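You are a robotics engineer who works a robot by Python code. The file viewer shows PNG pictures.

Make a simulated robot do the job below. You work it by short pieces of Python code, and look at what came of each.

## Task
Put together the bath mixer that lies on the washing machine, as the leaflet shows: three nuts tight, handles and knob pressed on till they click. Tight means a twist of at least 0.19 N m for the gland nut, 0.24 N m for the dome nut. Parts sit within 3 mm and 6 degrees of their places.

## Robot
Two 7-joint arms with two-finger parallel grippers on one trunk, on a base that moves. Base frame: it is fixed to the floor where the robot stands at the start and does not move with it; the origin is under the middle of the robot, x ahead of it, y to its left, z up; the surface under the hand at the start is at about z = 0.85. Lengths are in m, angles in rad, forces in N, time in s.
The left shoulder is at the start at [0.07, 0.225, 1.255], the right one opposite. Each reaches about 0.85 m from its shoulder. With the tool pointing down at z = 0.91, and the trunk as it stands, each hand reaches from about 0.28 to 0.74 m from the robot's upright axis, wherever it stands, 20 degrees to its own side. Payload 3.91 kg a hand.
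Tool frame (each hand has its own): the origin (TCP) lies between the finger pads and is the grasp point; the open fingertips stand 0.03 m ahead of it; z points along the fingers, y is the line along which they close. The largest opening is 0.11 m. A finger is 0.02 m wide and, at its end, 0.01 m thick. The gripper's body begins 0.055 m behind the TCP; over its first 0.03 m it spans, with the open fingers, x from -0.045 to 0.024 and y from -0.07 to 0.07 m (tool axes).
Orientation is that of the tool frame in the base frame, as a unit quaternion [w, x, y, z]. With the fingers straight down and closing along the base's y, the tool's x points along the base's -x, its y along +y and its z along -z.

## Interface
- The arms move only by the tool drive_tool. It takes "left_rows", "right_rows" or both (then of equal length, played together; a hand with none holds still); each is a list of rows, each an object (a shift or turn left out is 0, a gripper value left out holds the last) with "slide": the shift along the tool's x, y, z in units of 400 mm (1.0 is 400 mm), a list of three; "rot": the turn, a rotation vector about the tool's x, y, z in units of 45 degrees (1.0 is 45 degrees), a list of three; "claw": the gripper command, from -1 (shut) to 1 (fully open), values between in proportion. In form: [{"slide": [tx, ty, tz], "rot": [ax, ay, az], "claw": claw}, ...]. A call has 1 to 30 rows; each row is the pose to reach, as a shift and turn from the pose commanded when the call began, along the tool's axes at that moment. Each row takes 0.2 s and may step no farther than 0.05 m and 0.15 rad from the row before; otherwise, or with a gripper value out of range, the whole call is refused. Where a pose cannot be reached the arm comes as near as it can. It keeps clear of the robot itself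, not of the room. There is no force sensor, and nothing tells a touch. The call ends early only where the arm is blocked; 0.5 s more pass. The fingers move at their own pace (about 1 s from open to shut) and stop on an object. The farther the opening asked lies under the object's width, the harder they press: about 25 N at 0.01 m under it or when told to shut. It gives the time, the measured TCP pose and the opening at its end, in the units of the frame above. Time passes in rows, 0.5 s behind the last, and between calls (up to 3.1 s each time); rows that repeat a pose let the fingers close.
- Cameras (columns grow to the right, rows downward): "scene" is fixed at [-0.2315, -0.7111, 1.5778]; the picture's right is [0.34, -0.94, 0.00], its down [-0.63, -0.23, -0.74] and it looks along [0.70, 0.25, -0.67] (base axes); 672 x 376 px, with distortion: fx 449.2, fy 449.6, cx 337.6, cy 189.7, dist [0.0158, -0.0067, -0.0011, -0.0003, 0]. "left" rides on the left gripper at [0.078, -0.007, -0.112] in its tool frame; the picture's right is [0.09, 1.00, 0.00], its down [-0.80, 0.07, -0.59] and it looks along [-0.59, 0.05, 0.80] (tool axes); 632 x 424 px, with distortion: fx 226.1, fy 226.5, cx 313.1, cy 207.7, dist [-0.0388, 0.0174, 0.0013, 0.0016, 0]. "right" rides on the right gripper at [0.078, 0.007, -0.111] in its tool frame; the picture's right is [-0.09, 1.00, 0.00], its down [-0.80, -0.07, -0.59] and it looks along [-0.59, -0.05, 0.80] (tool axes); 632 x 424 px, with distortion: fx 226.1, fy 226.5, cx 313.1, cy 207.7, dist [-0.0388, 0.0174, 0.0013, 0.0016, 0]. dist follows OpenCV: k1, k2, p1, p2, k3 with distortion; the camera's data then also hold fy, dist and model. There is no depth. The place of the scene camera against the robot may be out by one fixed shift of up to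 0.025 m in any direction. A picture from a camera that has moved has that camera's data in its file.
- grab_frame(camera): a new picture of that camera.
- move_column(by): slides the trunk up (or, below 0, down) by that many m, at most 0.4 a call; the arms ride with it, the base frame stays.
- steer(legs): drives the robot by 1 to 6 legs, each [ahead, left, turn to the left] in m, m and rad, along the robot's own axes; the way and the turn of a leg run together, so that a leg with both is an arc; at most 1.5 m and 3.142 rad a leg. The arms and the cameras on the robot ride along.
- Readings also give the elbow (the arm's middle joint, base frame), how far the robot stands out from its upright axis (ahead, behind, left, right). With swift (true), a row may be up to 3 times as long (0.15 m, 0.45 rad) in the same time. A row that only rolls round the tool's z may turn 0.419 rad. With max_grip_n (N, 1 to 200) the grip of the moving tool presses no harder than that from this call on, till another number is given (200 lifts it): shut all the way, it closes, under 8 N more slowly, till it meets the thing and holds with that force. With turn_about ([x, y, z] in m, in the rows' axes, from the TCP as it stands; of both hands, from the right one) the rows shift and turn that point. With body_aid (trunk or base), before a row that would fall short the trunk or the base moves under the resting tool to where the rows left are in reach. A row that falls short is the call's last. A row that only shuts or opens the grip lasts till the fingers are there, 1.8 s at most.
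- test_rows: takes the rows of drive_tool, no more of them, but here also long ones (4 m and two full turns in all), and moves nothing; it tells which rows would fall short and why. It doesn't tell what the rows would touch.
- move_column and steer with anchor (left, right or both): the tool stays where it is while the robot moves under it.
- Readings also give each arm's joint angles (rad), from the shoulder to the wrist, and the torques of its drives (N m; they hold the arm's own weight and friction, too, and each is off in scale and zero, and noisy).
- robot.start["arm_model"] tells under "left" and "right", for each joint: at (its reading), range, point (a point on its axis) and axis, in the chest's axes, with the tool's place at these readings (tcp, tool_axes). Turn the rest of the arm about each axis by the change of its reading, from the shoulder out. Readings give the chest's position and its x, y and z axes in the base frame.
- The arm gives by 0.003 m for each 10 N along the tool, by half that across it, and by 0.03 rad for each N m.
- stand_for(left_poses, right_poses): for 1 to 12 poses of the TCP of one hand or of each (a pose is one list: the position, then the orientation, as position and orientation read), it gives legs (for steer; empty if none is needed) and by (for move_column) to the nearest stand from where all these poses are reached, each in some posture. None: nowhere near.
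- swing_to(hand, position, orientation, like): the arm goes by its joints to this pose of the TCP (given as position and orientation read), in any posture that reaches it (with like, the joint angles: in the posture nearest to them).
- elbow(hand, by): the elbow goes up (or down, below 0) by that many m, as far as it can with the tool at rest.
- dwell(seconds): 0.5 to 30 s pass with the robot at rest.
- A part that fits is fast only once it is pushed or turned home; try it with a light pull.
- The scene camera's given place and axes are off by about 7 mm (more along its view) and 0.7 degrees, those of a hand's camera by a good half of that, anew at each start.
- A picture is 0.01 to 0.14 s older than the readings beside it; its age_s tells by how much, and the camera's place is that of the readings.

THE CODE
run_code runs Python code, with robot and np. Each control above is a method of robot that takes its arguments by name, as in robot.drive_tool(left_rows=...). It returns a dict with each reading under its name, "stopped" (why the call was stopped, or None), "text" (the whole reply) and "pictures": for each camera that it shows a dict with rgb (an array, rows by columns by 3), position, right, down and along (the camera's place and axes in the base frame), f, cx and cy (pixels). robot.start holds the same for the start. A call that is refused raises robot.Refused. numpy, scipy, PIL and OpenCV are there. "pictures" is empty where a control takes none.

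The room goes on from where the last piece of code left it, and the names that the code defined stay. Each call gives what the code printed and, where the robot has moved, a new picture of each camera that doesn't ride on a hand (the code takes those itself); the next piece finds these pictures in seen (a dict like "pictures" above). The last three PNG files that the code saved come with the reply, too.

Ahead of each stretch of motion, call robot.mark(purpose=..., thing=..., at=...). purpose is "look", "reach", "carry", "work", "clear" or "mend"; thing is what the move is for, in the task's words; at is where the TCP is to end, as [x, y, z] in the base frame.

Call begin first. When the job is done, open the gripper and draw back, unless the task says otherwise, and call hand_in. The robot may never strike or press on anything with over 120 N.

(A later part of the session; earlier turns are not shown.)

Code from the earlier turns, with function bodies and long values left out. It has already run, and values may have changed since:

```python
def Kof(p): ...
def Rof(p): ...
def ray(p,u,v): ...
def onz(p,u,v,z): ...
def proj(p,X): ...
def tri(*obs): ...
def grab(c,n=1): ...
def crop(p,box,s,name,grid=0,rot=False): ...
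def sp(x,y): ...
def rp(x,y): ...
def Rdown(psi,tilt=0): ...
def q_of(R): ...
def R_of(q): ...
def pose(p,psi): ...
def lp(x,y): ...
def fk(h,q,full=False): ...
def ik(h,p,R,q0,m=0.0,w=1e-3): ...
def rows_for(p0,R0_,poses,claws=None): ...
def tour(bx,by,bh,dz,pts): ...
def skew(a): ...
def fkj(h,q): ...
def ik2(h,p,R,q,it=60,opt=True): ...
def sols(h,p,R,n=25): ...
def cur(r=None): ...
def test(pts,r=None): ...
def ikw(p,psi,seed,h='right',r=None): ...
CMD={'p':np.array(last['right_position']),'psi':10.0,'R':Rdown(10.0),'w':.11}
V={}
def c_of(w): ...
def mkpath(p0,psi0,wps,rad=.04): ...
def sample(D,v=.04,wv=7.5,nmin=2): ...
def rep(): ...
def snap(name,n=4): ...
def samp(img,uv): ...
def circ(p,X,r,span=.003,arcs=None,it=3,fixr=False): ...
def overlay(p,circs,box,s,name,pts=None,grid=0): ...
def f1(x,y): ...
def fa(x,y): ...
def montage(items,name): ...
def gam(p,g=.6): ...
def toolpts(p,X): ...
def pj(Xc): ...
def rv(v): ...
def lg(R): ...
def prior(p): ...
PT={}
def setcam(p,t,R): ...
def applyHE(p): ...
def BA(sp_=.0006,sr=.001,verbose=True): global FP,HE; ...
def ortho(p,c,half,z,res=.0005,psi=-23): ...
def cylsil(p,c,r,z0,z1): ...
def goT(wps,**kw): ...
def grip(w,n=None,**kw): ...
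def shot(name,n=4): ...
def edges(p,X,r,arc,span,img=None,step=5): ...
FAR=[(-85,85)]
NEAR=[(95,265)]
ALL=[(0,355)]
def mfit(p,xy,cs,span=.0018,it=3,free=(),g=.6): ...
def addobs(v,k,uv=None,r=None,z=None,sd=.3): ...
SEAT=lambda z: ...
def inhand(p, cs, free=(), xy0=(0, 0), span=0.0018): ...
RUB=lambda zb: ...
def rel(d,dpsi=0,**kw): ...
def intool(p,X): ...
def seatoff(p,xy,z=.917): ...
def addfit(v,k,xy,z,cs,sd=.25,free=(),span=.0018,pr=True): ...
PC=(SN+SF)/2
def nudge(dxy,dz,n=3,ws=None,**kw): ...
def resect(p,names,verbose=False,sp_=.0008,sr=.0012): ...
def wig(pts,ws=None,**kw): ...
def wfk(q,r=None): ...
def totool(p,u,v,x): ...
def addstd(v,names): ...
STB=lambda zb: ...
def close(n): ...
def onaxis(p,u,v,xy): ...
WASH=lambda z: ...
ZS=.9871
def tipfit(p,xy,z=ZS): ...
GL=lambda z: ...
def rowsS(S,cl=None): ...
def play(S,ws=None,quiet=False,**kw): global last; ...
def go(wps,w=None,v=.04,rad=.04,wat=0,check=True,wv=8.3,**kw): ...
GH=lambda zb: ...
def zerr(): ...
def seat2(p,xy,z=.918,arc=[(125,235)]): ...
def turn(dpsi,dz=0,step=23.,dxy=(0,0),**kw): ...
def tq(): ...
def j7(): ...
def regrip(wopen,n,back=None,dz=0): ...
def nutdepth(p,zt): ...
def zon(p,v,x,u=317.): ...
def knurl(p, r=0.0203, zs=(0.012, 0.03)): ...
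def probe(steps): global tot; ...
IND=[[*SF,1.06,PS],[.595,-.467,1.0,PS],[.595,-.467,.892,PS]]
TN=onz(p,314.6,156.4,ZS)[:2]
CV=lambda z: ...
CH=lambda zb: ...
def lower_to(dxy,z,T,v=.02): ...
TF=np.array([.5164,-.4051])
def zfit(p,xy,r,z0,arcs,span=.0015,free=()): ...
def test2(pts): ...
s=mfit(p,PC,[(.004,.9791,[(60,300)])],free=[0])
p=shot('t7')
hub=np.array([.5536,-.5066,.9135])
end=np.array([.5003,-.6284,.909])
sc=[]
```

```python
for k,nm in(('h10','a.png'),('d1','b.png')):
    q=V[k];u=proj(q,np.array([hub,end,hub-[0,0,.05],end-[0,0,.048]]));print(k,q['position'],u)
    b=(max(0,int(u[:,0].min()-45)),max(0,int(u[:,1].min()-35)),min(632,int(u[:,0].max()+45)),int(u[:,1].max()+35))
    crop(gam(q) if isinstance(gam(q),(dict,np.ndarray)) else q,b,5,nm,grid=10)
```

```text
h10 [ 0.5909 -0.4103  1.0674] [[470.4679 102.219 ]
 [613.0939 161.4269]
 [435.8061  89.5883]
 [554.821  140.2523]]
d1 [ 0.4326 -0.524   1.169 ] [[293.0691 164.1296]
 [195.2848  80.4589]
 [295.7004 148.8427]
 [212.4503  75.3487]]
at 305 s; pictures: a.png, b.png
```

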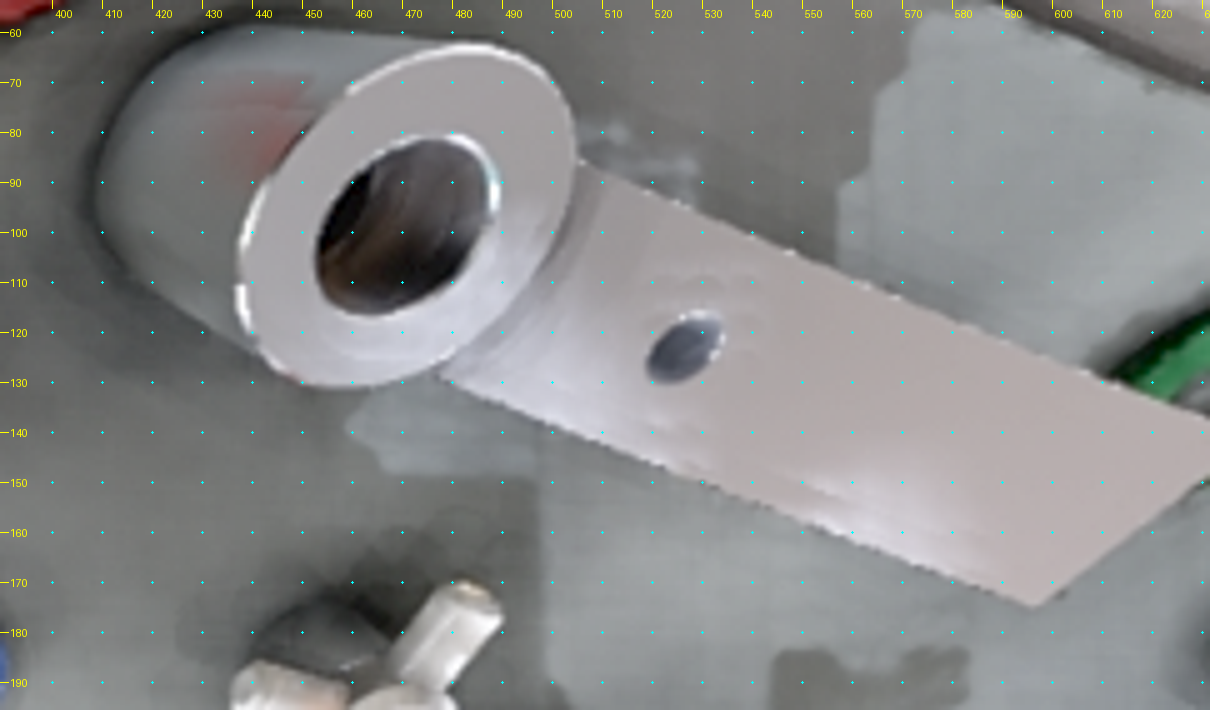

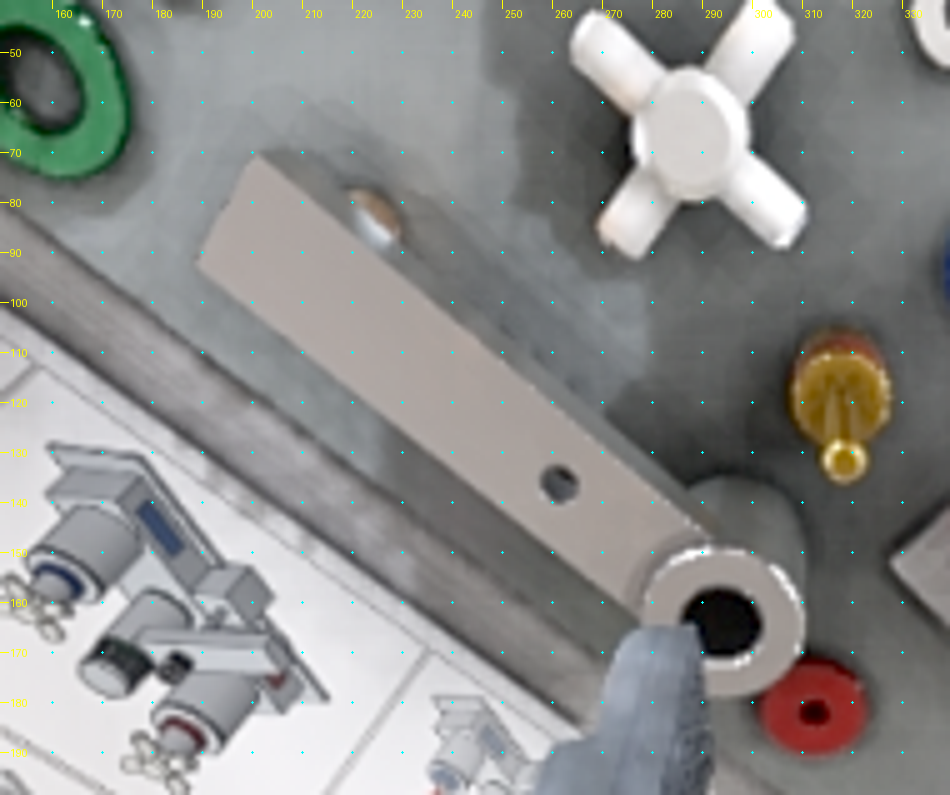

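```python
a=np.radians(-112.7);g=hub[:2]+.041*np.array([np.cos(a),np.sin(a)]);print(g)
robot.mark(purpose='reach',thing='spout',at=[*g,.911])
go([[.4488,-.3712,1.035,127],[.50,-.48,1.035,205],[*g,.99,243],[*g,.95,247.3]],w=.05,wat=8,rad=.02)
p=shot('u1');print(p['T'])
H=mfit(p,hub,[(.02,.9135,[(-180,-25),(25,180)]),(.0107,.9135,ALL)],free=[0,1]);print(H)
Pn=mfit(p,PT['spouthole'],[(.0042,.909,ALL)],free=[0]);print(Pn)
d=Pn[0]-H[0];print(np.linalg.norm(d),np.degrees(np.arctan2(d[1],d[0])),intool(p,[*H[0],.9135]),intool(p,[*Pn[0],.909]))
crop(p,(0,0,632,424),2,'a.png')
```

```text
[ 0.5378 -0.5444]
t 309.1 cmd [ 0.5378 -0.5444  0.95  ] 247.3 d_mm [ 0.4  1.  -0.1] drot [0.0011 0.0055 0.002 ] w 0.05 
   q [1.663, 1.098, -2.168, 1.347, -1.077, 0.152, -2.297] tau [14.97, -0.4, 6.87, -0.47, 0.01, -0.06, 0.02] chest [-0.0121, -0.17, 1.3446]
[ 0.5383 -0.5435  0.9501]
(array([ 0.5545, -0.5059]), array([0.0199, 0.0108]), 0.19)
(array([ 0.5349, -0.5516]), array([0.0044]), 0.08)
0.04977495275766643 -113.13923990390676 [0.041  0.0007 0.0366] [-0.0088  0.0003  0.0411]
at 309 s; pictures: scene, a.png
```

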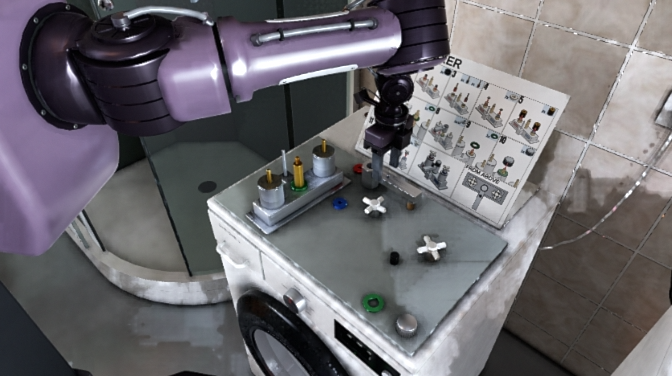

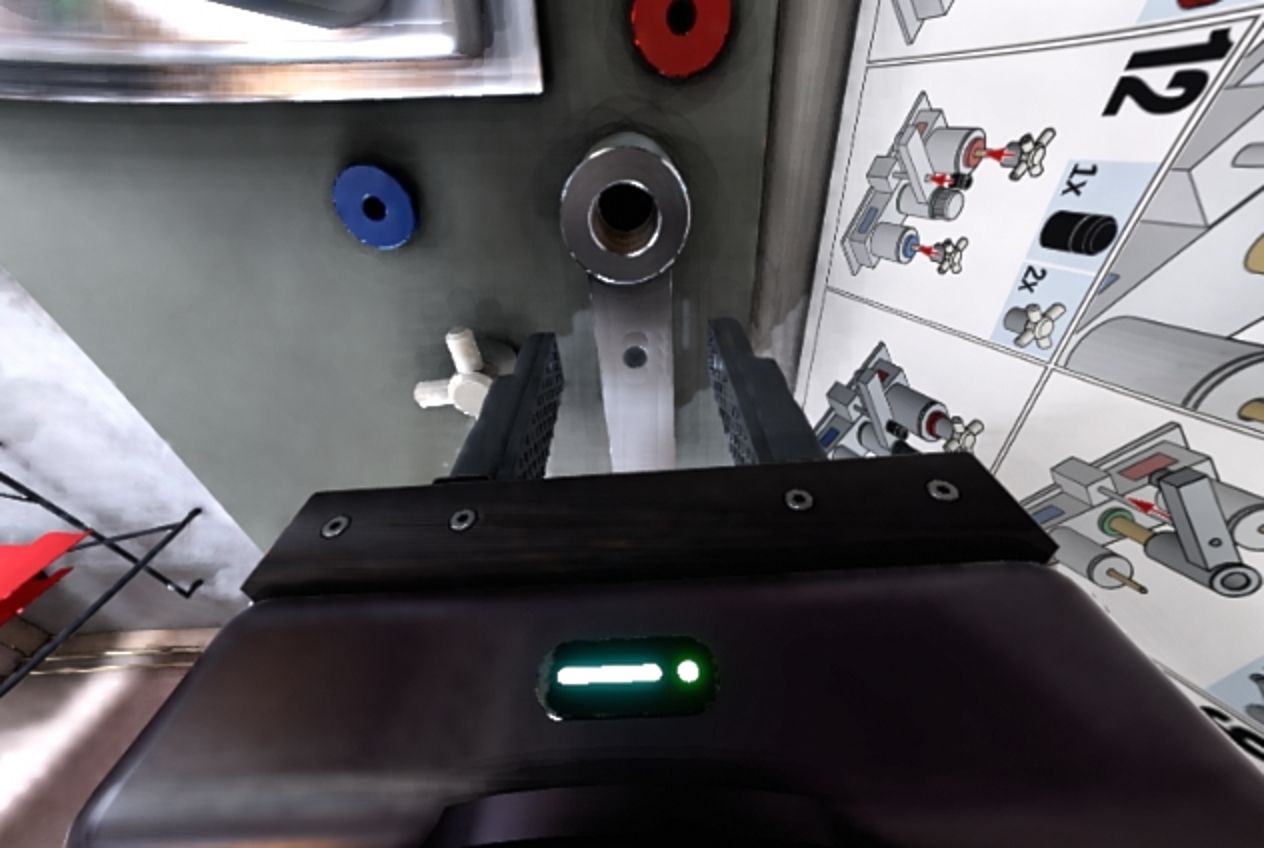

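```python
c=CMD['p']+CMD['R']@np.array([0,.0003,0]);dz=.911-p['T'][2]
go([[*(c+[0,0,dz]),246.9]],w=.04,v=.018)
close(200)
p0=shot('u2')
robot.mark(purpose='carry',thing='spout',at=[.467,-.335,.953])
wig([(0,0,2),(0,0,6),(0,0,12)])
p=shot('u3');print(p0['T'],p['T'])
for q in(p0,p):
    zt=p0['T'][2]-.9135
    print(inhand(q,[(.02,zt,[(-180,-25),(25,180)]),(.0107,zt,ALL)],free=[0,1],xy0=(.041,.0003)),inhand(q,[(.02,zt+.0525,[(135,225)])],xy0=(.041,.0003)),inhand(q,[(.0043,zt+.0045,ALL)],free=[0],xy0=(-.0088,.0003)))
montage([(p0,(260,75,375,240),5),(p,(260,75,375,240),5)],'a.png')
```

```text
t 310.6 cmd [ 0.5381 -0.5445  0.9109] 246.9 d_mm [-0.2  0.3  0.6] drot [0.     0.     0.0017] w 0.04 
   q [1.559, 1.051, -2.169, 1.283, -0.977, 0.154, -2.281] tau [15.22, 0.92, 6.38, -0.57, -0.07, -0.01, -0.01] chest [-0.0121, -0.1701, 1.3446]
t 311.7 cmd [ 0.5381 -0.5445  0.9109] 246.9 d_mm [-0.1  0.1  0.3] drot [0.0017 0.0011 0.0017] w 0.0278 
   q [1.557, 1.051, -2.169, 1.281, -0.976, 0.155, -2.283] tau [15.06, 0.54, 6.36, -1.0, -0.04, 0.01, -0.03] chest [-0.0121, -0.1701, 1.3446]
t 312.7 cmd [ 0.5381 -0.5445  0.9229] 246.9 d_mm [-2.1  0.6 -0.4] drot [0.0017 0.0011 0.0017] w 0.0278 
   q [1.588, 1.07, -2.164, 1.307, -1.009, 0.148, -2.285] tau [15.7, -0.51, 7.4, -1.22, -0.1, 0.1, 0.0] chest [-0.0117, -0.1704, 1.3446]
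[ 0.5385 -0.5443  0.9105] [ 0.5376 -0.5442  0.9226]
(array([0.0417, 0.0003]), array([0.02  , 0.0102]), 0.05) (array([0.0416, 0.0003]), array([0.02]), 0.09) (array([-0.0088,  0.0001]), array([0.0045]), 0.08)
(array([0.0416, 0.0008]), array([0.0197, 0.0107]), 0.17) (array([0.0418, 0.0003]), array([0.02]), 0.06) (array([-0.0088,  0.0002]), array([0.0045]), 0.07)
at 313 s; pictures: scene, a.png
```

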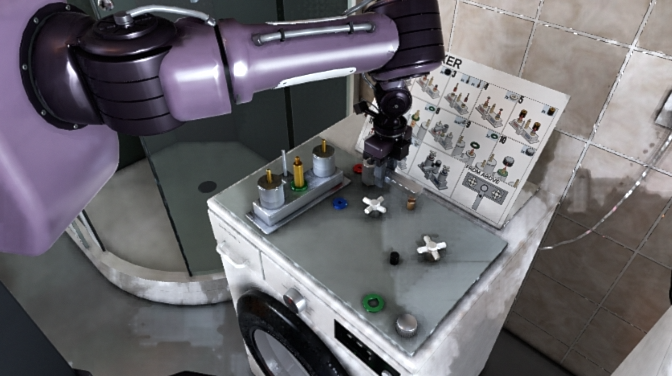

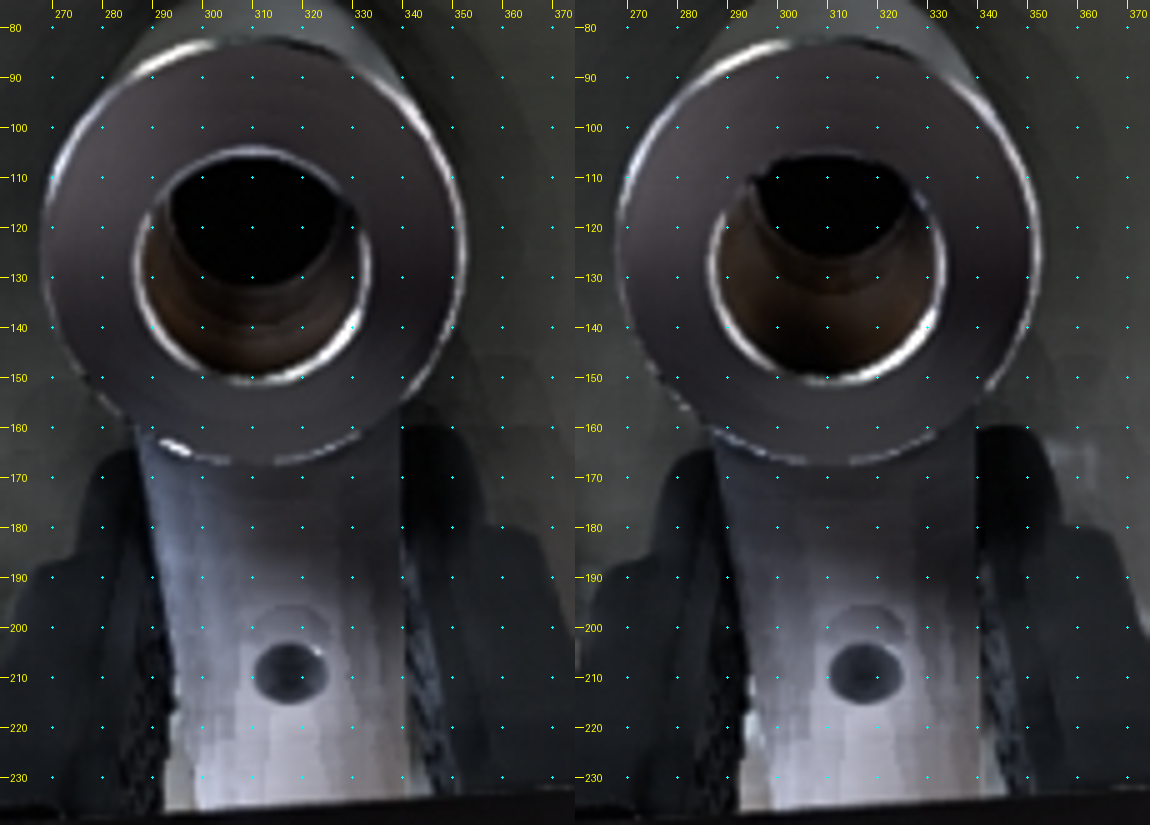

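```python
hh=np.array([.0417,.0003,0]);tg=PC[:2]-(Rdown(63.7)@hh)[:2];print(tg)
go([[.537,-.54,.99,235],[.515,-.485,1.062,170],[*tg,1.062,70],[*tg,1.04,63.7],[*tg,1.017,63.7]],rad=.03,v=.03)
p=shot('u4');print(p['T'])
zt=-.003
print(inhand(p,[(.02,zt,[(-180,-25),(25,180)]),(.0105,zt,ALL)],free=[0,1],xy0=(.0417,.0003)),inhand(p,[(.02,zt+.0525,[(135,225)])],xy0=(.0417,.0003)),inhand(p,[(.0045,zt+.0045,ALL)],free=[0],xy0=(-.0088,.0003)))
a=tipfit(p,TN);b=tipfit(p,TF);print(a,b,TN,TF)
print(intool(p,[*(a[0]+b[0])/2,ZS]))
crop(p,(0,0,632,424),2,'a.png');crop(p,(255,40,375,170),7,'b.png',grid=10)
```

```text
[ 0.4676 -0.3342]
t 318.4 cmd [ 0.4676 -0.3342  1.017 ] 63.7 d_mm [-0.1 -0.7  0.2] drot [0.0023 0.0038 0.0054] w 0.0278 
   q [1.78, 0.909, -2.053, 1.88, -1.229, 0.026, 1.576] tau [15.91, -1.63, 8.81, 0.63, -0.03, -0.05, 0.02] chest [-0.0121, -0.1687, 1.346]
[ 0.4681 -0.3347  1.0174]
(array([0.0413, 0.0002]), array([0.0195, 0.011 ]), 0.15) (array([0.0419, 0.0002]), array([0.02]), 0.04) (array([-0.0088,  0.0006]), array([0.0044]), 0.11)
(array([ 0.3824, -0.3375]), array([0.0039]), 0.08) (array([ 0.5167, -0.4038]), array([0.0039]), 0.15) [ 0.3819 -0.338 ] [ 0.5164 -0.4051]
[0.0405 0.0007 0.0302]
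at 318 s; pictures: scene, a.png, b.png
```

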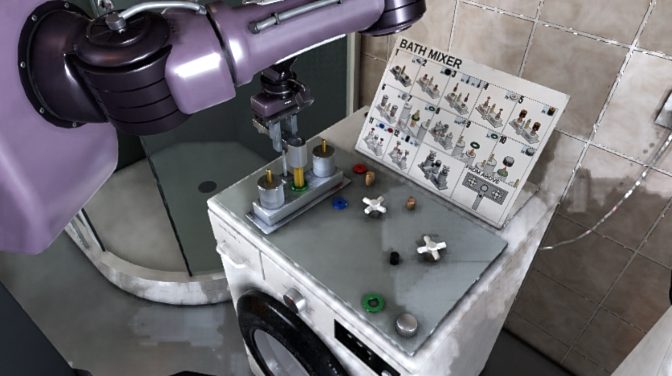

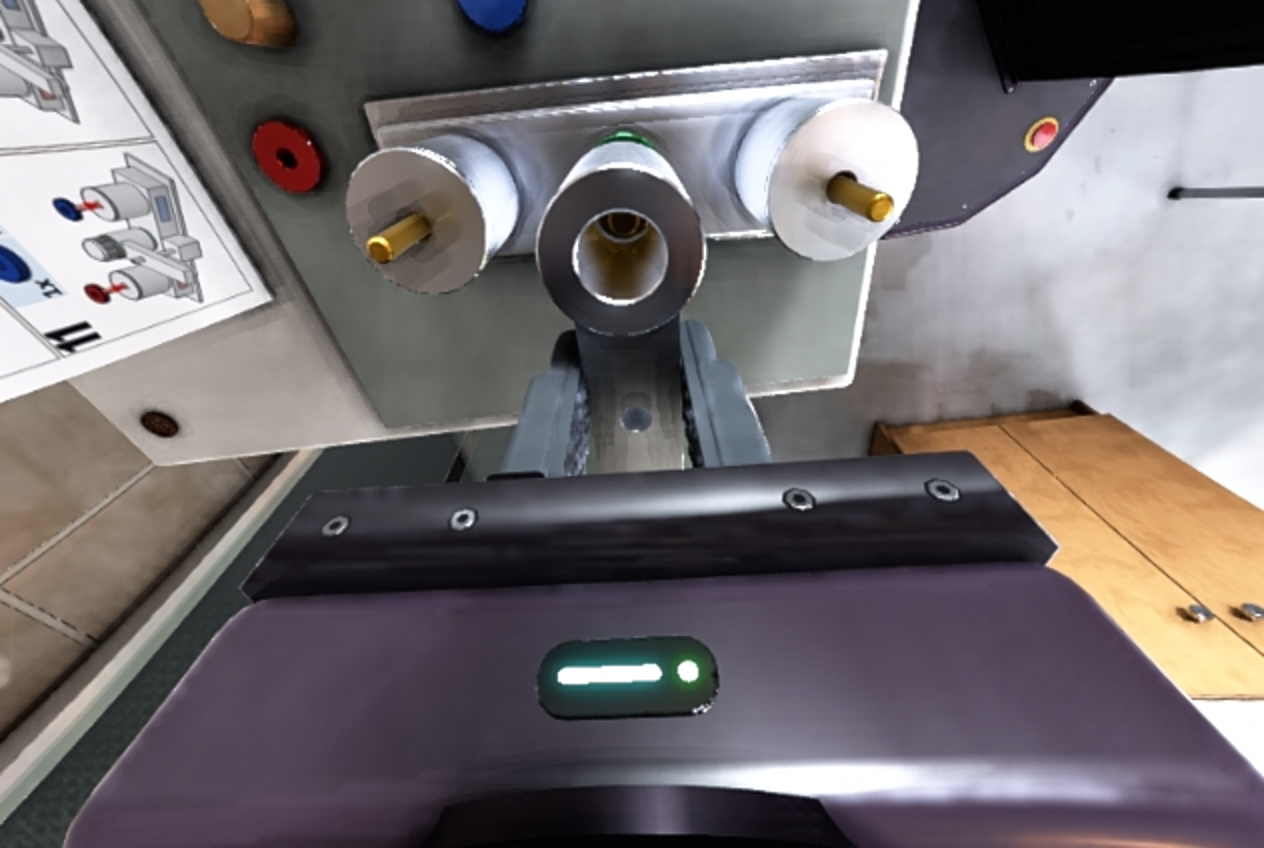

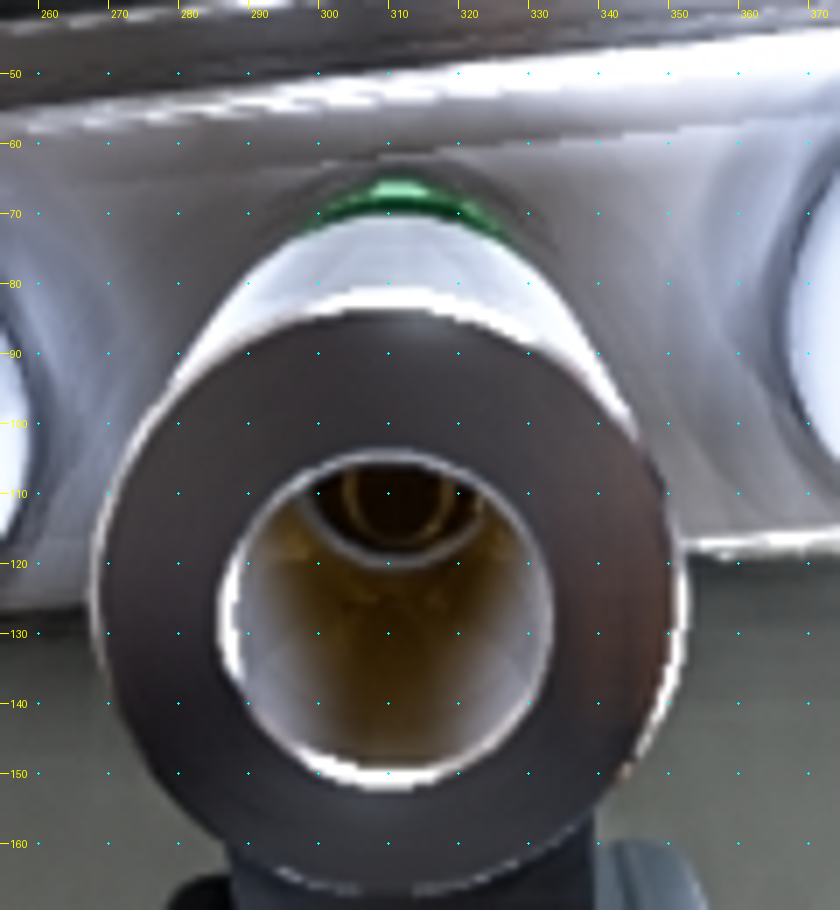

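```python
s=mfit(p,(a[0]+b[0])/2,[(.0042,.9791,[(-120,120)])],free=[0],span=.001);print(s,intool(p,[*s[0],.9791]))
print(inhand(p,[(.0105,zt+.0525,[(-70,70)])],xy0=(.0417,.0003),span=.001))
s2=mfit(p,PC,[(.019,.903,[(150,210)])]);print(s2)
d=b[0]-a[0];print(np.linalg.norm(d),np.degrees(np.arctan2(d[1],d[0])), intool(p,[*a[0],ZS]),intool(p,[*b[0],ZS]))
# pin relative to the tips in stored views
for k in ['s13','t4','s12','s9','s8','r9','r5']:
    q=V[k];u=proj(q,PT['pintop'])[0];print(k,u)
```

```text
(array([ 0.4501, -0.3701]), array([0.0042]), 0.23) [0.0397 0.0004 0.0382]
(array([0.0419, 0.0003]), array([0.0105]), 0.06)
(array([ 0.4495, -0.3696]), array([0.019]), 0.2)
0.14976144960675103 -26.286060715607945 [0.0402 0.0756 0.0305] [ 0.0408 -0.0742  0.03  ]
s13 [437.7009 263.4813]
t4 [259.4045 208.2096]
s12 [438.6088 263.0629]
s9 [395.376  190.1098]
s8 [457.0996 417.5453]
r9 [243.5848 207.2506]
r5 [231.1378 237.1593]
at 318 s; pictures: none, as the robot has not moved
```

```python
wig([(-1.6,.2,-.5),(-1.6,.2,-2),(-1.6,.2,-5),(-1.6,.2,-8),(-1.6,.2,-11),(-1.6,.2,-14)])
p=shot('u5');print(p['T'],zerr())
def spoutchk(p):
    print('hub',inhand(p,[(.02,zt+.0525,[(135,225)])],xy0=(.0417,.0003))[0],inhand(p,[(.02,zt,[(-180,-25),(25,180)])],xy0=(.0417,.0003))[0],'pinhole',inhand(p,[(.0045,zt+.0045,ALL)],xy0=(-.0088,.0003))[0])
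    a=tipfit(p,TN);b=tipfit(p,TF);print('tips',intool(p,[*a[0],ZS]),intool(p,[*b[0],ZS]))
    s=mfit(p,(a[0]+b[0])/2,[(.0041,.9791,[(-120,120)])],span=.001);print('stud',intool(p,[*s[0],.9791]),s[2])
spoutchk(p);crop(p,(255,40,375,235),5,'b.png',grid=10)
```

```text
t 320.0 cmd [ 0.4682 -0.3327  1.003 ] 63.7 d_mm [-0.7 -0.4 -0.4] drot [-0.0021  0.0034  0.0071] w 0.0278 
   q [1.745, 0.892, -2.059, 1.861, -1.204, 0.002, 1.573] tau [15.55, -0.72, 9.05, 0.76, 0.57, 0.37, -0.02] chest [-0.0121, -0.1689, 1.3459]
[ 0.4682 -0.3337  1.0029] -0.39999999999995595
hub [0.0421 0.0002] [0.0409 0.0004] pinhole [-0.0087  0.0006]
tips [0.0416 0.0748 0.0161] [ 0.043  -0.0753  0.0159]
stud [ 0.042  -0.0003  0.024 ] 0.15
at 320 s; pictures: scene, b.png
```

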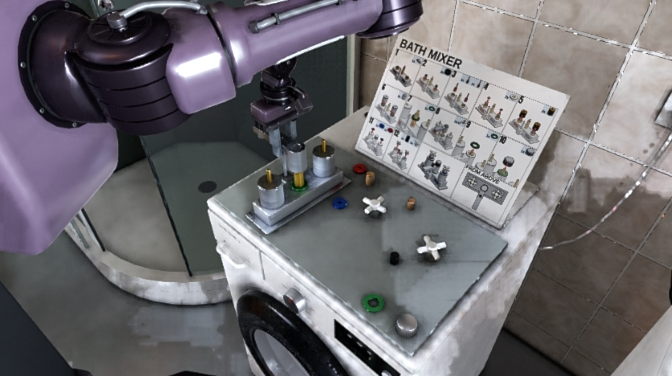

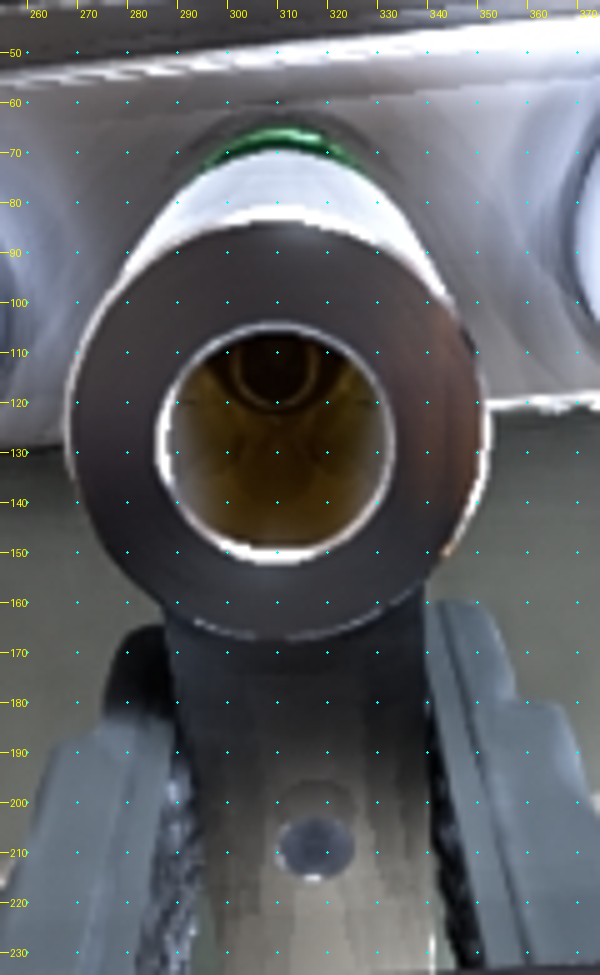

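```python
c=CMD['p']+CMD['R']@np.array([0,-.0007,0])
play(np.array([[*(c+[0,0,-z*1e-3]),63.1] for z in(2,6,10,14,18,22)]))
p=shot('u6');print(p['T'],zerr());spoutchk(p);crop(p,(255,40,375,235),5,'b.png',grid=10)
```

```text
t 321.5 cmd [ 0.4688 -0.333   0.981 ] 63.1 d_mm [-0.4 -0.3  0.9] drot [ 0.0017  0.001  -0.0013] w 0.0278 
   q [1.717, 0.873, -2.098, 1.829, -1.147, -0.012, 1.576] tau [16.55, -0.54, 8.59, 0.96, -0.06, -0.05, -0.01] chest [-0.0106, -0.1689, 1.3462]
[ 0.4694 -0.3333  0.9808] 0.9000000000001229
hub [0.0421 0.0002] [0.0409 0.0004] pinhole [-0.0086  0.0004]
tips [ 0.043   0.0748 -0.0061] [ 0.0414 -0.0747 -0.0064]
stud [0.0426 0.0008 0.0017] 0.25
at 322 s; pictures: scene, b.png
```

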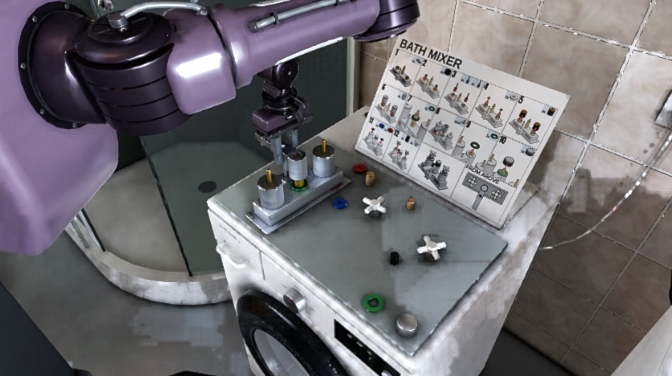

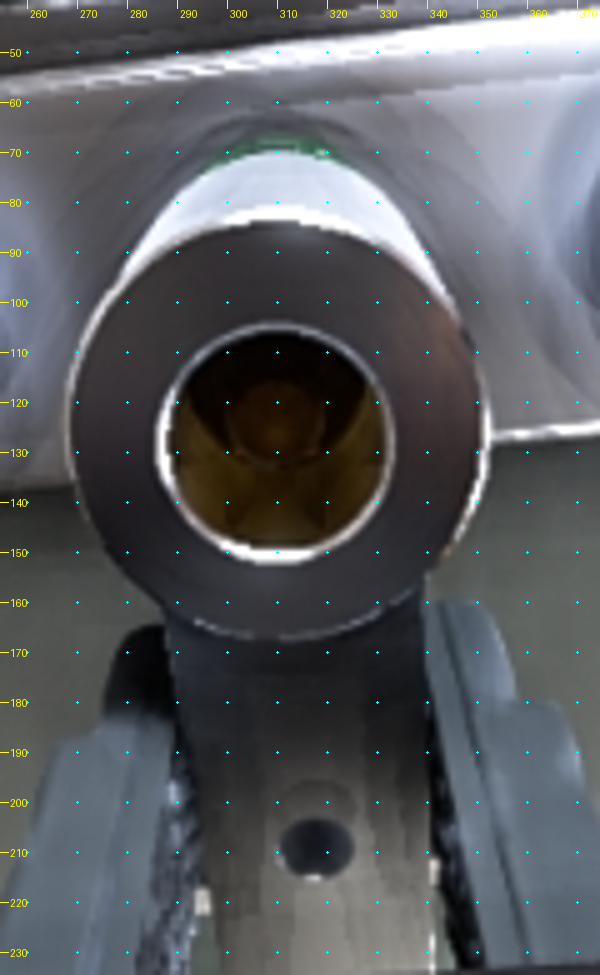

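```python
c=CMD['p']+CMD['R']@np.array([0,.0002,0])
play(np.array([[*(c+[0,0,-z*1e-3]),63.3] for z in(4,10,16,22,26,29,31)]))
p=shot('u7');print(p['T'],zerr());spoutchk(p);crop(p,(0,0,632,424),2,'a.png')
```

```text
t 323.1 cmd [ 0.4686 -0.3329  0.95  ] 63.3 d_mm [-0.2 -0.5  4.8] drot [-0.0021  0.0034 -0.0037] w 0.0278 
   q [1.653, 0.846, -2.107, 1.782, -1.098, -0.044, 1.553] tau [12.33, -1.99, 6.7, 1.49, 0.92, 0.46, 0.05] chest [-0.0133, -0.1694, 1.3452]
[ 0.4682 -0.3335  0.9548] 4.8000000000001375
hub [0.0421 0.0002] [0.0409 0.0004] pinhole [-0.0085  0.0003]
tips [ 0.0426  0.0748 -0.0321] [ 0.042  -0.0753 -0.0323]
stud [ 0.0423  0.     -0.0242] 0.09
at 323 s; pictures: scene, a.png
```

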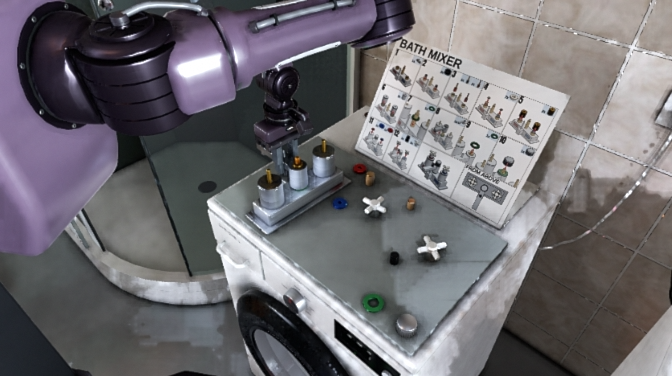

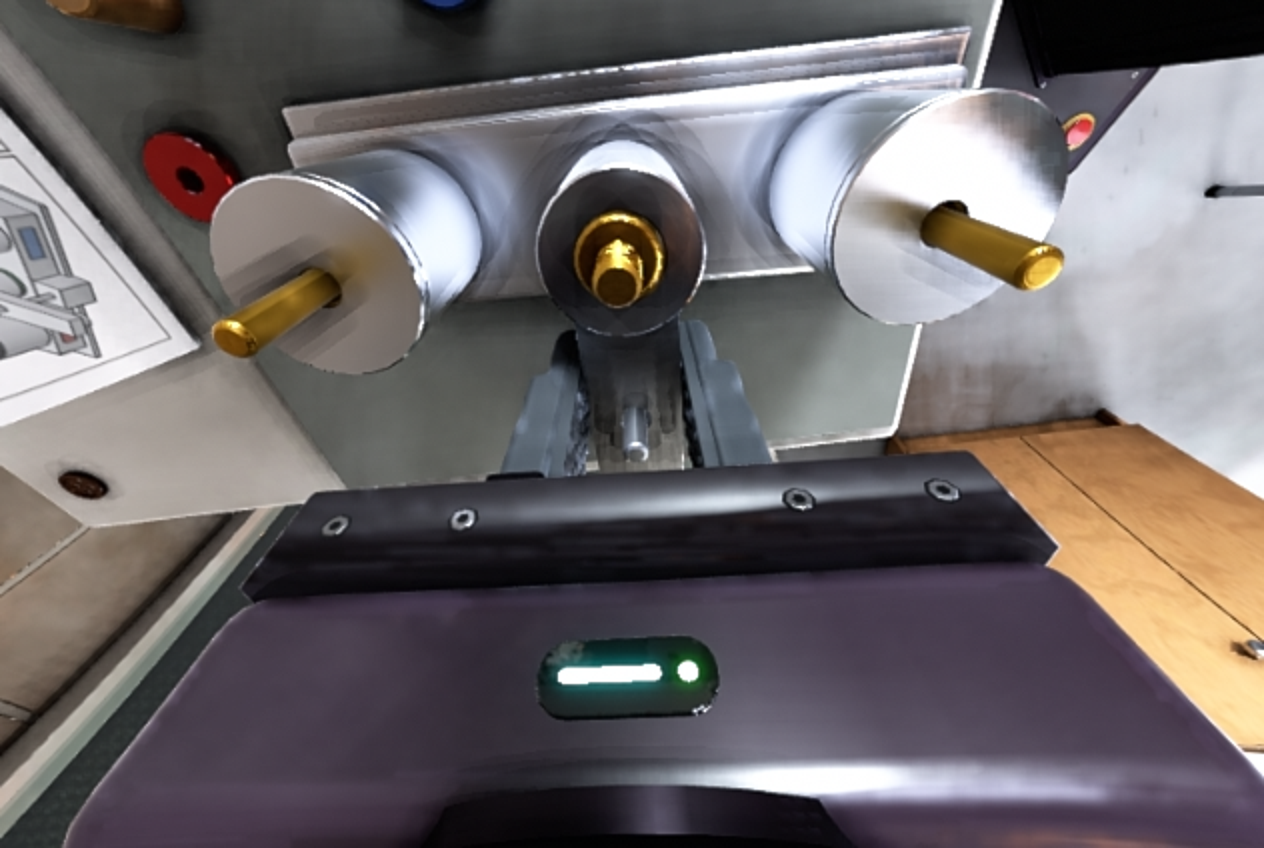

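```python
A=[[.4686,-.3329,1.03,63.5],[.35,-.47,1.03,63.5],[.30,-.56,.96,63.5],[.2358,-.6098,.93,63.5]]
B=[[.2358,-.6098,.8915,63.5],[.2358,-.6098,.94,63.5],[.33,-.52,.94,63.5],[.41,-.43,1.04,63.5],[.4488,-.3716,1.03,63.5],[.4488,-.3716,.988,63.5]]
t=test2(A+B+IND);print(t)
if 'every row' in t:
    robot.mark(purpose='clear',thing='spout',at=[.4686,-.3329,1.03])
    wig([(0,0,4),(0,0,4.5)],[.045,.045])
    robot.mark(purpose='reach',thing='second green ring',at=[.2358,-.6098,.8915])
    go([[.4686,-.3329,1.035,63.5]]+A[1:],w=.056,wat=5,rad=.03)
    p=shot('v1');print(p['T'])
    G=mfit(p,PT['greenA'],[(.0188,.865,FAR),(.0106,.865,NEAR)],free=[0,1]);print(G,intool(p,[*G[0],.865]))
    crop(p,(0,0,632,424),2,'a.png')
```

```text
every row is in reach
t 324.1 cmd [ 0.4686 -0.3329  0.9545] 63.3 d_mm [1.5 0.5 0.3] drot [-0.0004  0.0045 -0.0037] w 0.0446 
   q [1.653, 0.846, -2.105, 1.784, -1.098, -0.044, 1.555] tau [15.51, -0.28, 7.28, 0.63, -0.06, 0.06, -0.02] chest [-0.0126, -0.1702, 1.3454]
t 327.3 cmd [ 0.2358 -0.6098  0.93  ] 63.5 d_mm [ 0.5 -0.2 -0.2] drot [0.0045 0.0004 0.0017] w 0.0558 
   q [1.539, 2.142, -2.142, 2.1, -1.031, -0.272, 0.511] tau [-1.98, 1.07, 6.28, 2.85, -0.08, -0.1, 0.02] chest [-0.0129, -0.1704, 1.3472]
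[ 0.2366 -0.6099  0.9296]
(array([ 0.2369, -0.6105]), array([0.0183, 0.0105]), 0.14) [ 0.0005 -0.0007  0.0646]
at 327 s; pictures: scene, a.png
```

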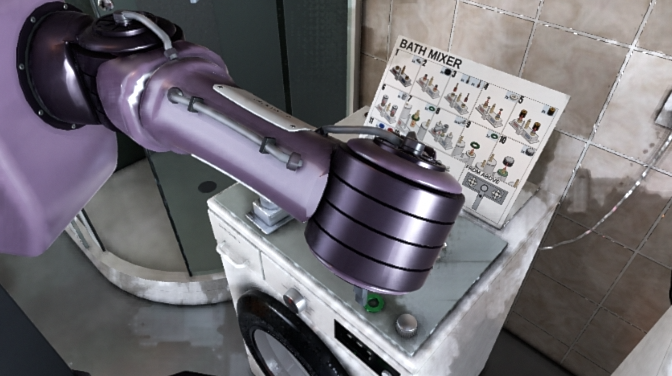

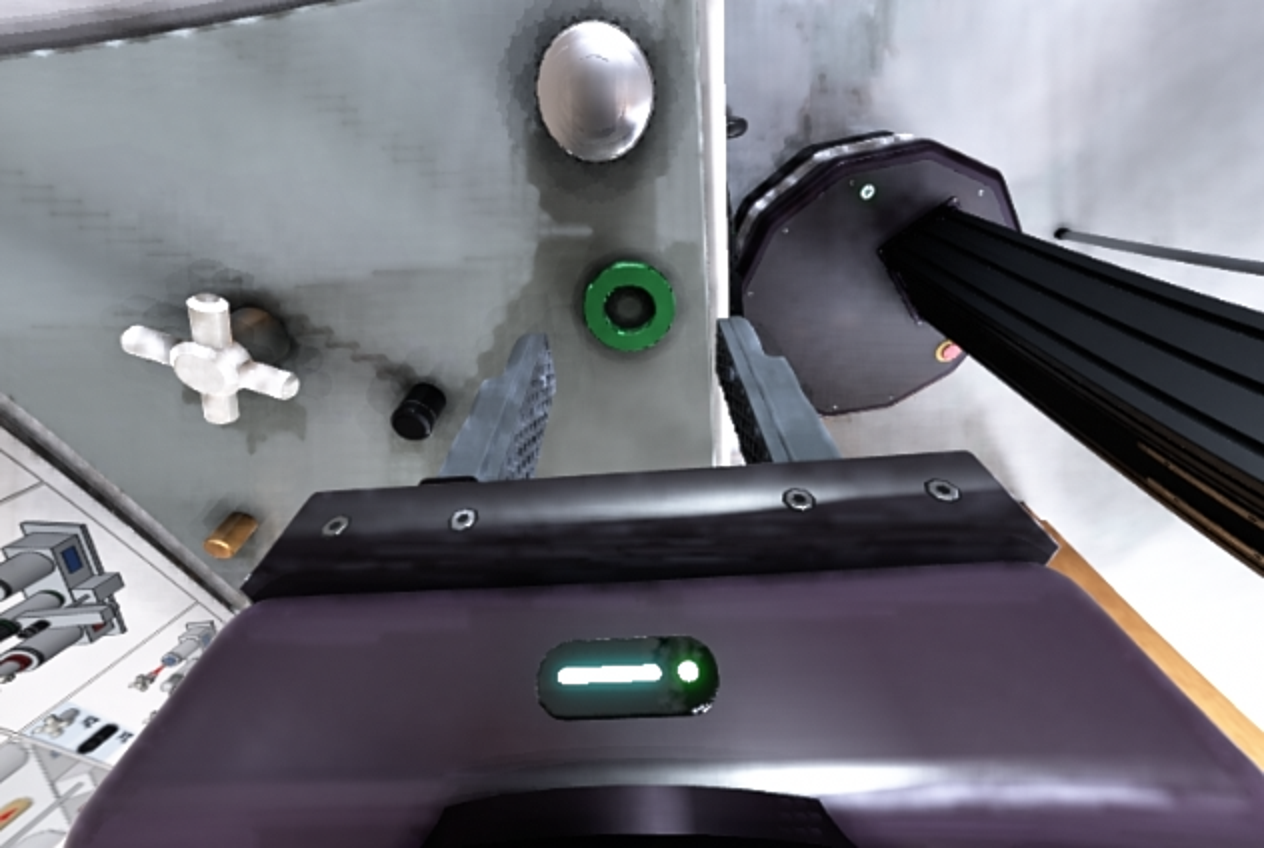

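```python
lower_to((.3,-.7),.8917,p['T'],v=.015);print(zerr())
close(14)
robot.mark(purpose='carry',thing='second green ring',at=[.4488,-.3716,.9885])
p0=shot('v2')
wig([(0,0,2),(0,0,7),(0,0,14)])
p=shot('v3');print(p0['T'],p['T'])
for zt_ in(.027,.028): print(inhand(p,[(.0188,zt_,FAR),(.0105,zt_,NEAR),(.0105,zt_+.0035,FAR)],free=[0,1,2],xy0=(.0005,.0003)))
montage([(p0,(255,125,375,225),5),(p,(255,125,375,225),5)],'a.png')
```

```text
t 328.8 cmd [ 0.2363 -0.6104  0.8921] 63.5 d_mm [-0.7  0.7  0.9] drot [0.0017 0.0011 0.0017] w 0.0558 
   q [1.546, 2.049, -2.288, 2.014, -0.88, -0.283, 0.494] tau [-0.63, 0.27, 5.38, 2.33, 0.01, 0.06, 0.01] chest [-0.0129, -0.1704, 1.3472]
0.8744143161112383
t 330.5 cmd [ 0.2363 -0.6104  0.8921] 63.5 d_mm [-0.8  1.   1.2] drot [0.     0.     0.0017] w 0.0368 
   q [1.545, 2.049, -2.286, 2.018, -0.876, -0.284, 0.494] tau [-0.61, 0.32, 5.56, 2.66, -0.1, -0.01, -0.01] chest [-0.0127, -0.1704, 1.3472]
t 331.5 cmd [ 0.2363 -0.6104  0.9061] 63.5 d_mm [-1.2  1.1  0.9] drot [0.     0.     0.0045] w 0.0368 
   q [1.525, 2.082, -2.225, 2.049, -0.925, -0.279, 0.501] tau [-1.64, 0.91, 5.96, 2.69, -0.15, 0.09, -0.03] chest [-0.013, -0.1703, 1.3472]
[ 0.2356 -0.6101  0.893 ] [ 0.2355 -0.6095  0.9066]
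(array([0.0001, 0.0004]), array([0.0186, 0.0103, 0.0104]), 0.15)
(array([-0.0004,  0.0003]), array([0.0188, 0.0103, 0.0105]), 0.14)
at 331 s; pictures: scene, a.png
```

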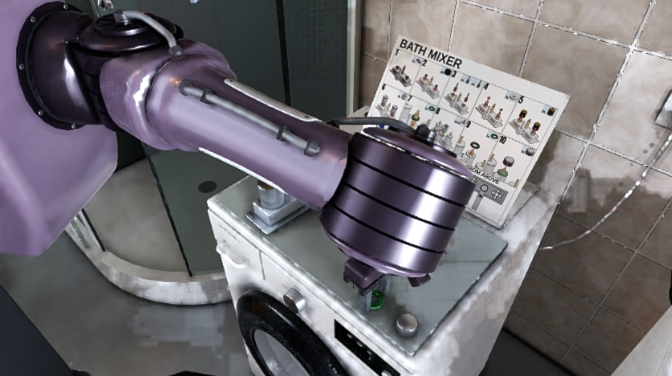

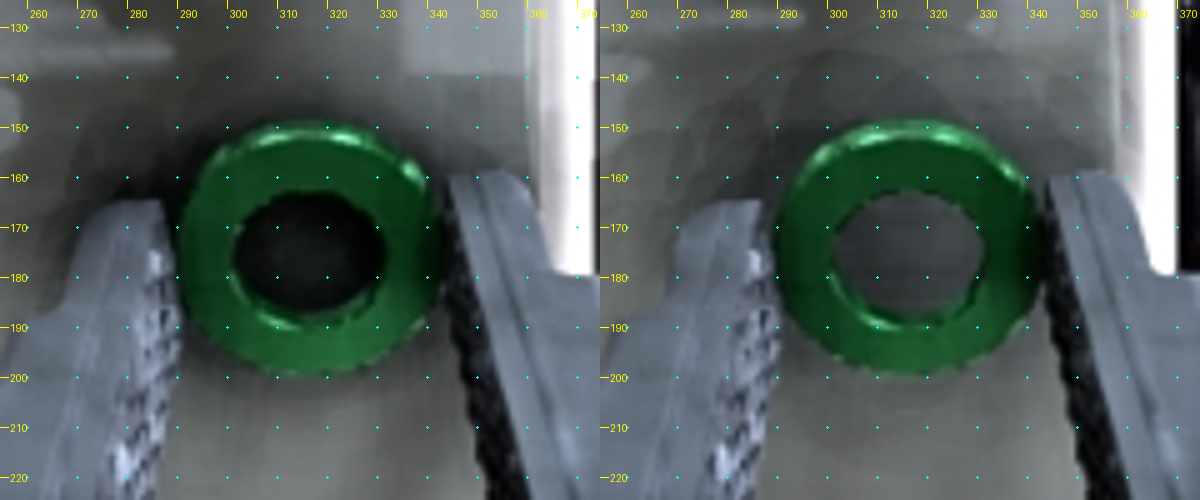

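```python
h=np.array([-.0003,.0003,0]);tg=PC[:2]-(Rdown(63.5)@h)[:2]+[.0003,.0004]
go([[.24,-.606,.94,63.5],[.33,-.52,.95,63.5],[.42,-.43,1.035,63.5],[*tg,1.03,63.5],[*tg,.997,63.5]],rad=.025)
p=shot('v4');print(p['T'])
s=mfit(p,PC,[(.0041,.9791,ALL)]);print(s,intool(p,[*s[0],.9791]))
print(inhand(p,[(.0188,.028,FAR),(.0104,.028,NEAR)],xy0=(0,.0003)))
a=tipfit(p,TN);b=tipfit(p,TF);print('tips',intool(p,[*a[0],ZS]),intool(p,[*b[0],ZS]))
crop(p,(265,125,365,225),9,'b.png',grid=10)
```

```text
t 334.4 cmd [ 0.4493 -0.3715  0.997 ] 63.5 d_mm [-0.   0.7  0.8] drot [0.0006 0.0028 0.0045] w 0.0368 
   q [1.658, 1.061, -1.955, 1.929, -1.265, -0.07, 1.484] tau [13.81, -0.02, 7.92, 1.31, -0.08, -0.01, -0.03] chest [-0.0118, -0.1693, 1.3455]
[ 0.4493 -0.3718  0.9976]
(array([ 0.4499, -0.3714]), array([0.0041]), 0.2) [-0.0006 -0.0003  0.0185]
(array([-0.0002,  0.0002]), array([0.0188, 0.0104]), 0.17)
tips [-0.0013  0.0749  0.0106] [-0.0005 -0.0752  0.0104]
at 334 s; pictures: scene, b.png
```

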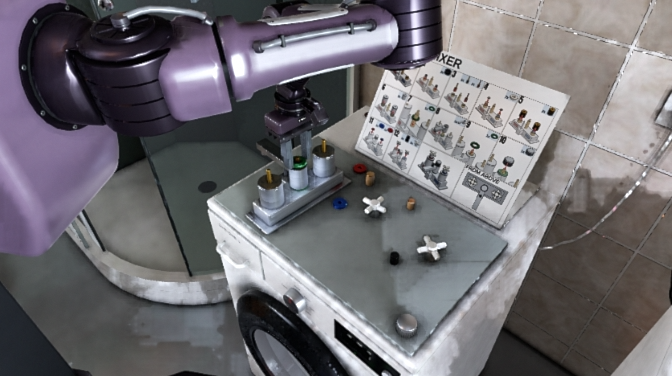

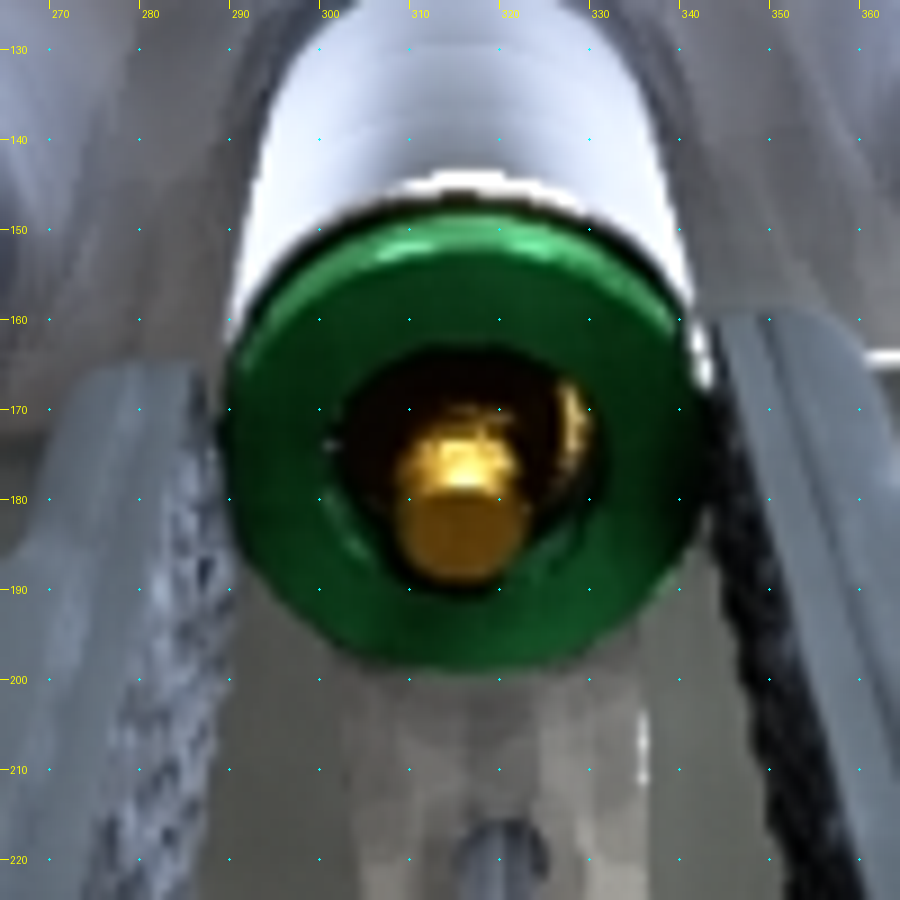

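```python
wig([(-.45,-.35,-.5),(-.45,-.35,-2),(-.45,-.35,-4),(-.45,-.35,-6),(-.45,-.35,-8.3)])
p=shot('v5');print(p['T'],zerr())
s=mfit(p,PC,[(.0041,.9791,ALL)]);print(s,intool(p,[*s[0],.9791]))
print(inhand(p,[(.0188,.028,[(-90,-25),(25,90)]),(.0104,.028,NEAR)],xy0=(0,.0003)))
crop(gam(p),(265,125,365,225),9,'b.png',grid=10)
```

```text
t 335.6 cmd [ 0.4498 -0.3713  0.9887] 63.5 d_mm [-0.8 -0.7  3.3] drot [ 0.0004 -0.0045  0.0017] w 0.0368 
   q [1.642, 1.056, -1.958, 1.918, -1.251, -0.084, 1.478] tau [10.68, -1.58, 6.24, 1.29, 0.37, 0.29, 0.04] chest [-0.0132, -0.1699, 1.3451]
[ 0.4493 -0.3723  0.9919] 3.2999999999999696
(array([ 0.4492, -0.3715]), array([0.0041]), 0.16) [-0.0006  0.0004  0.0128]
(array([-0.0001,  0.0003]), array([0.0188, 0.0104]), 0.15)
at 336 s; pictures: scene, b.png
```

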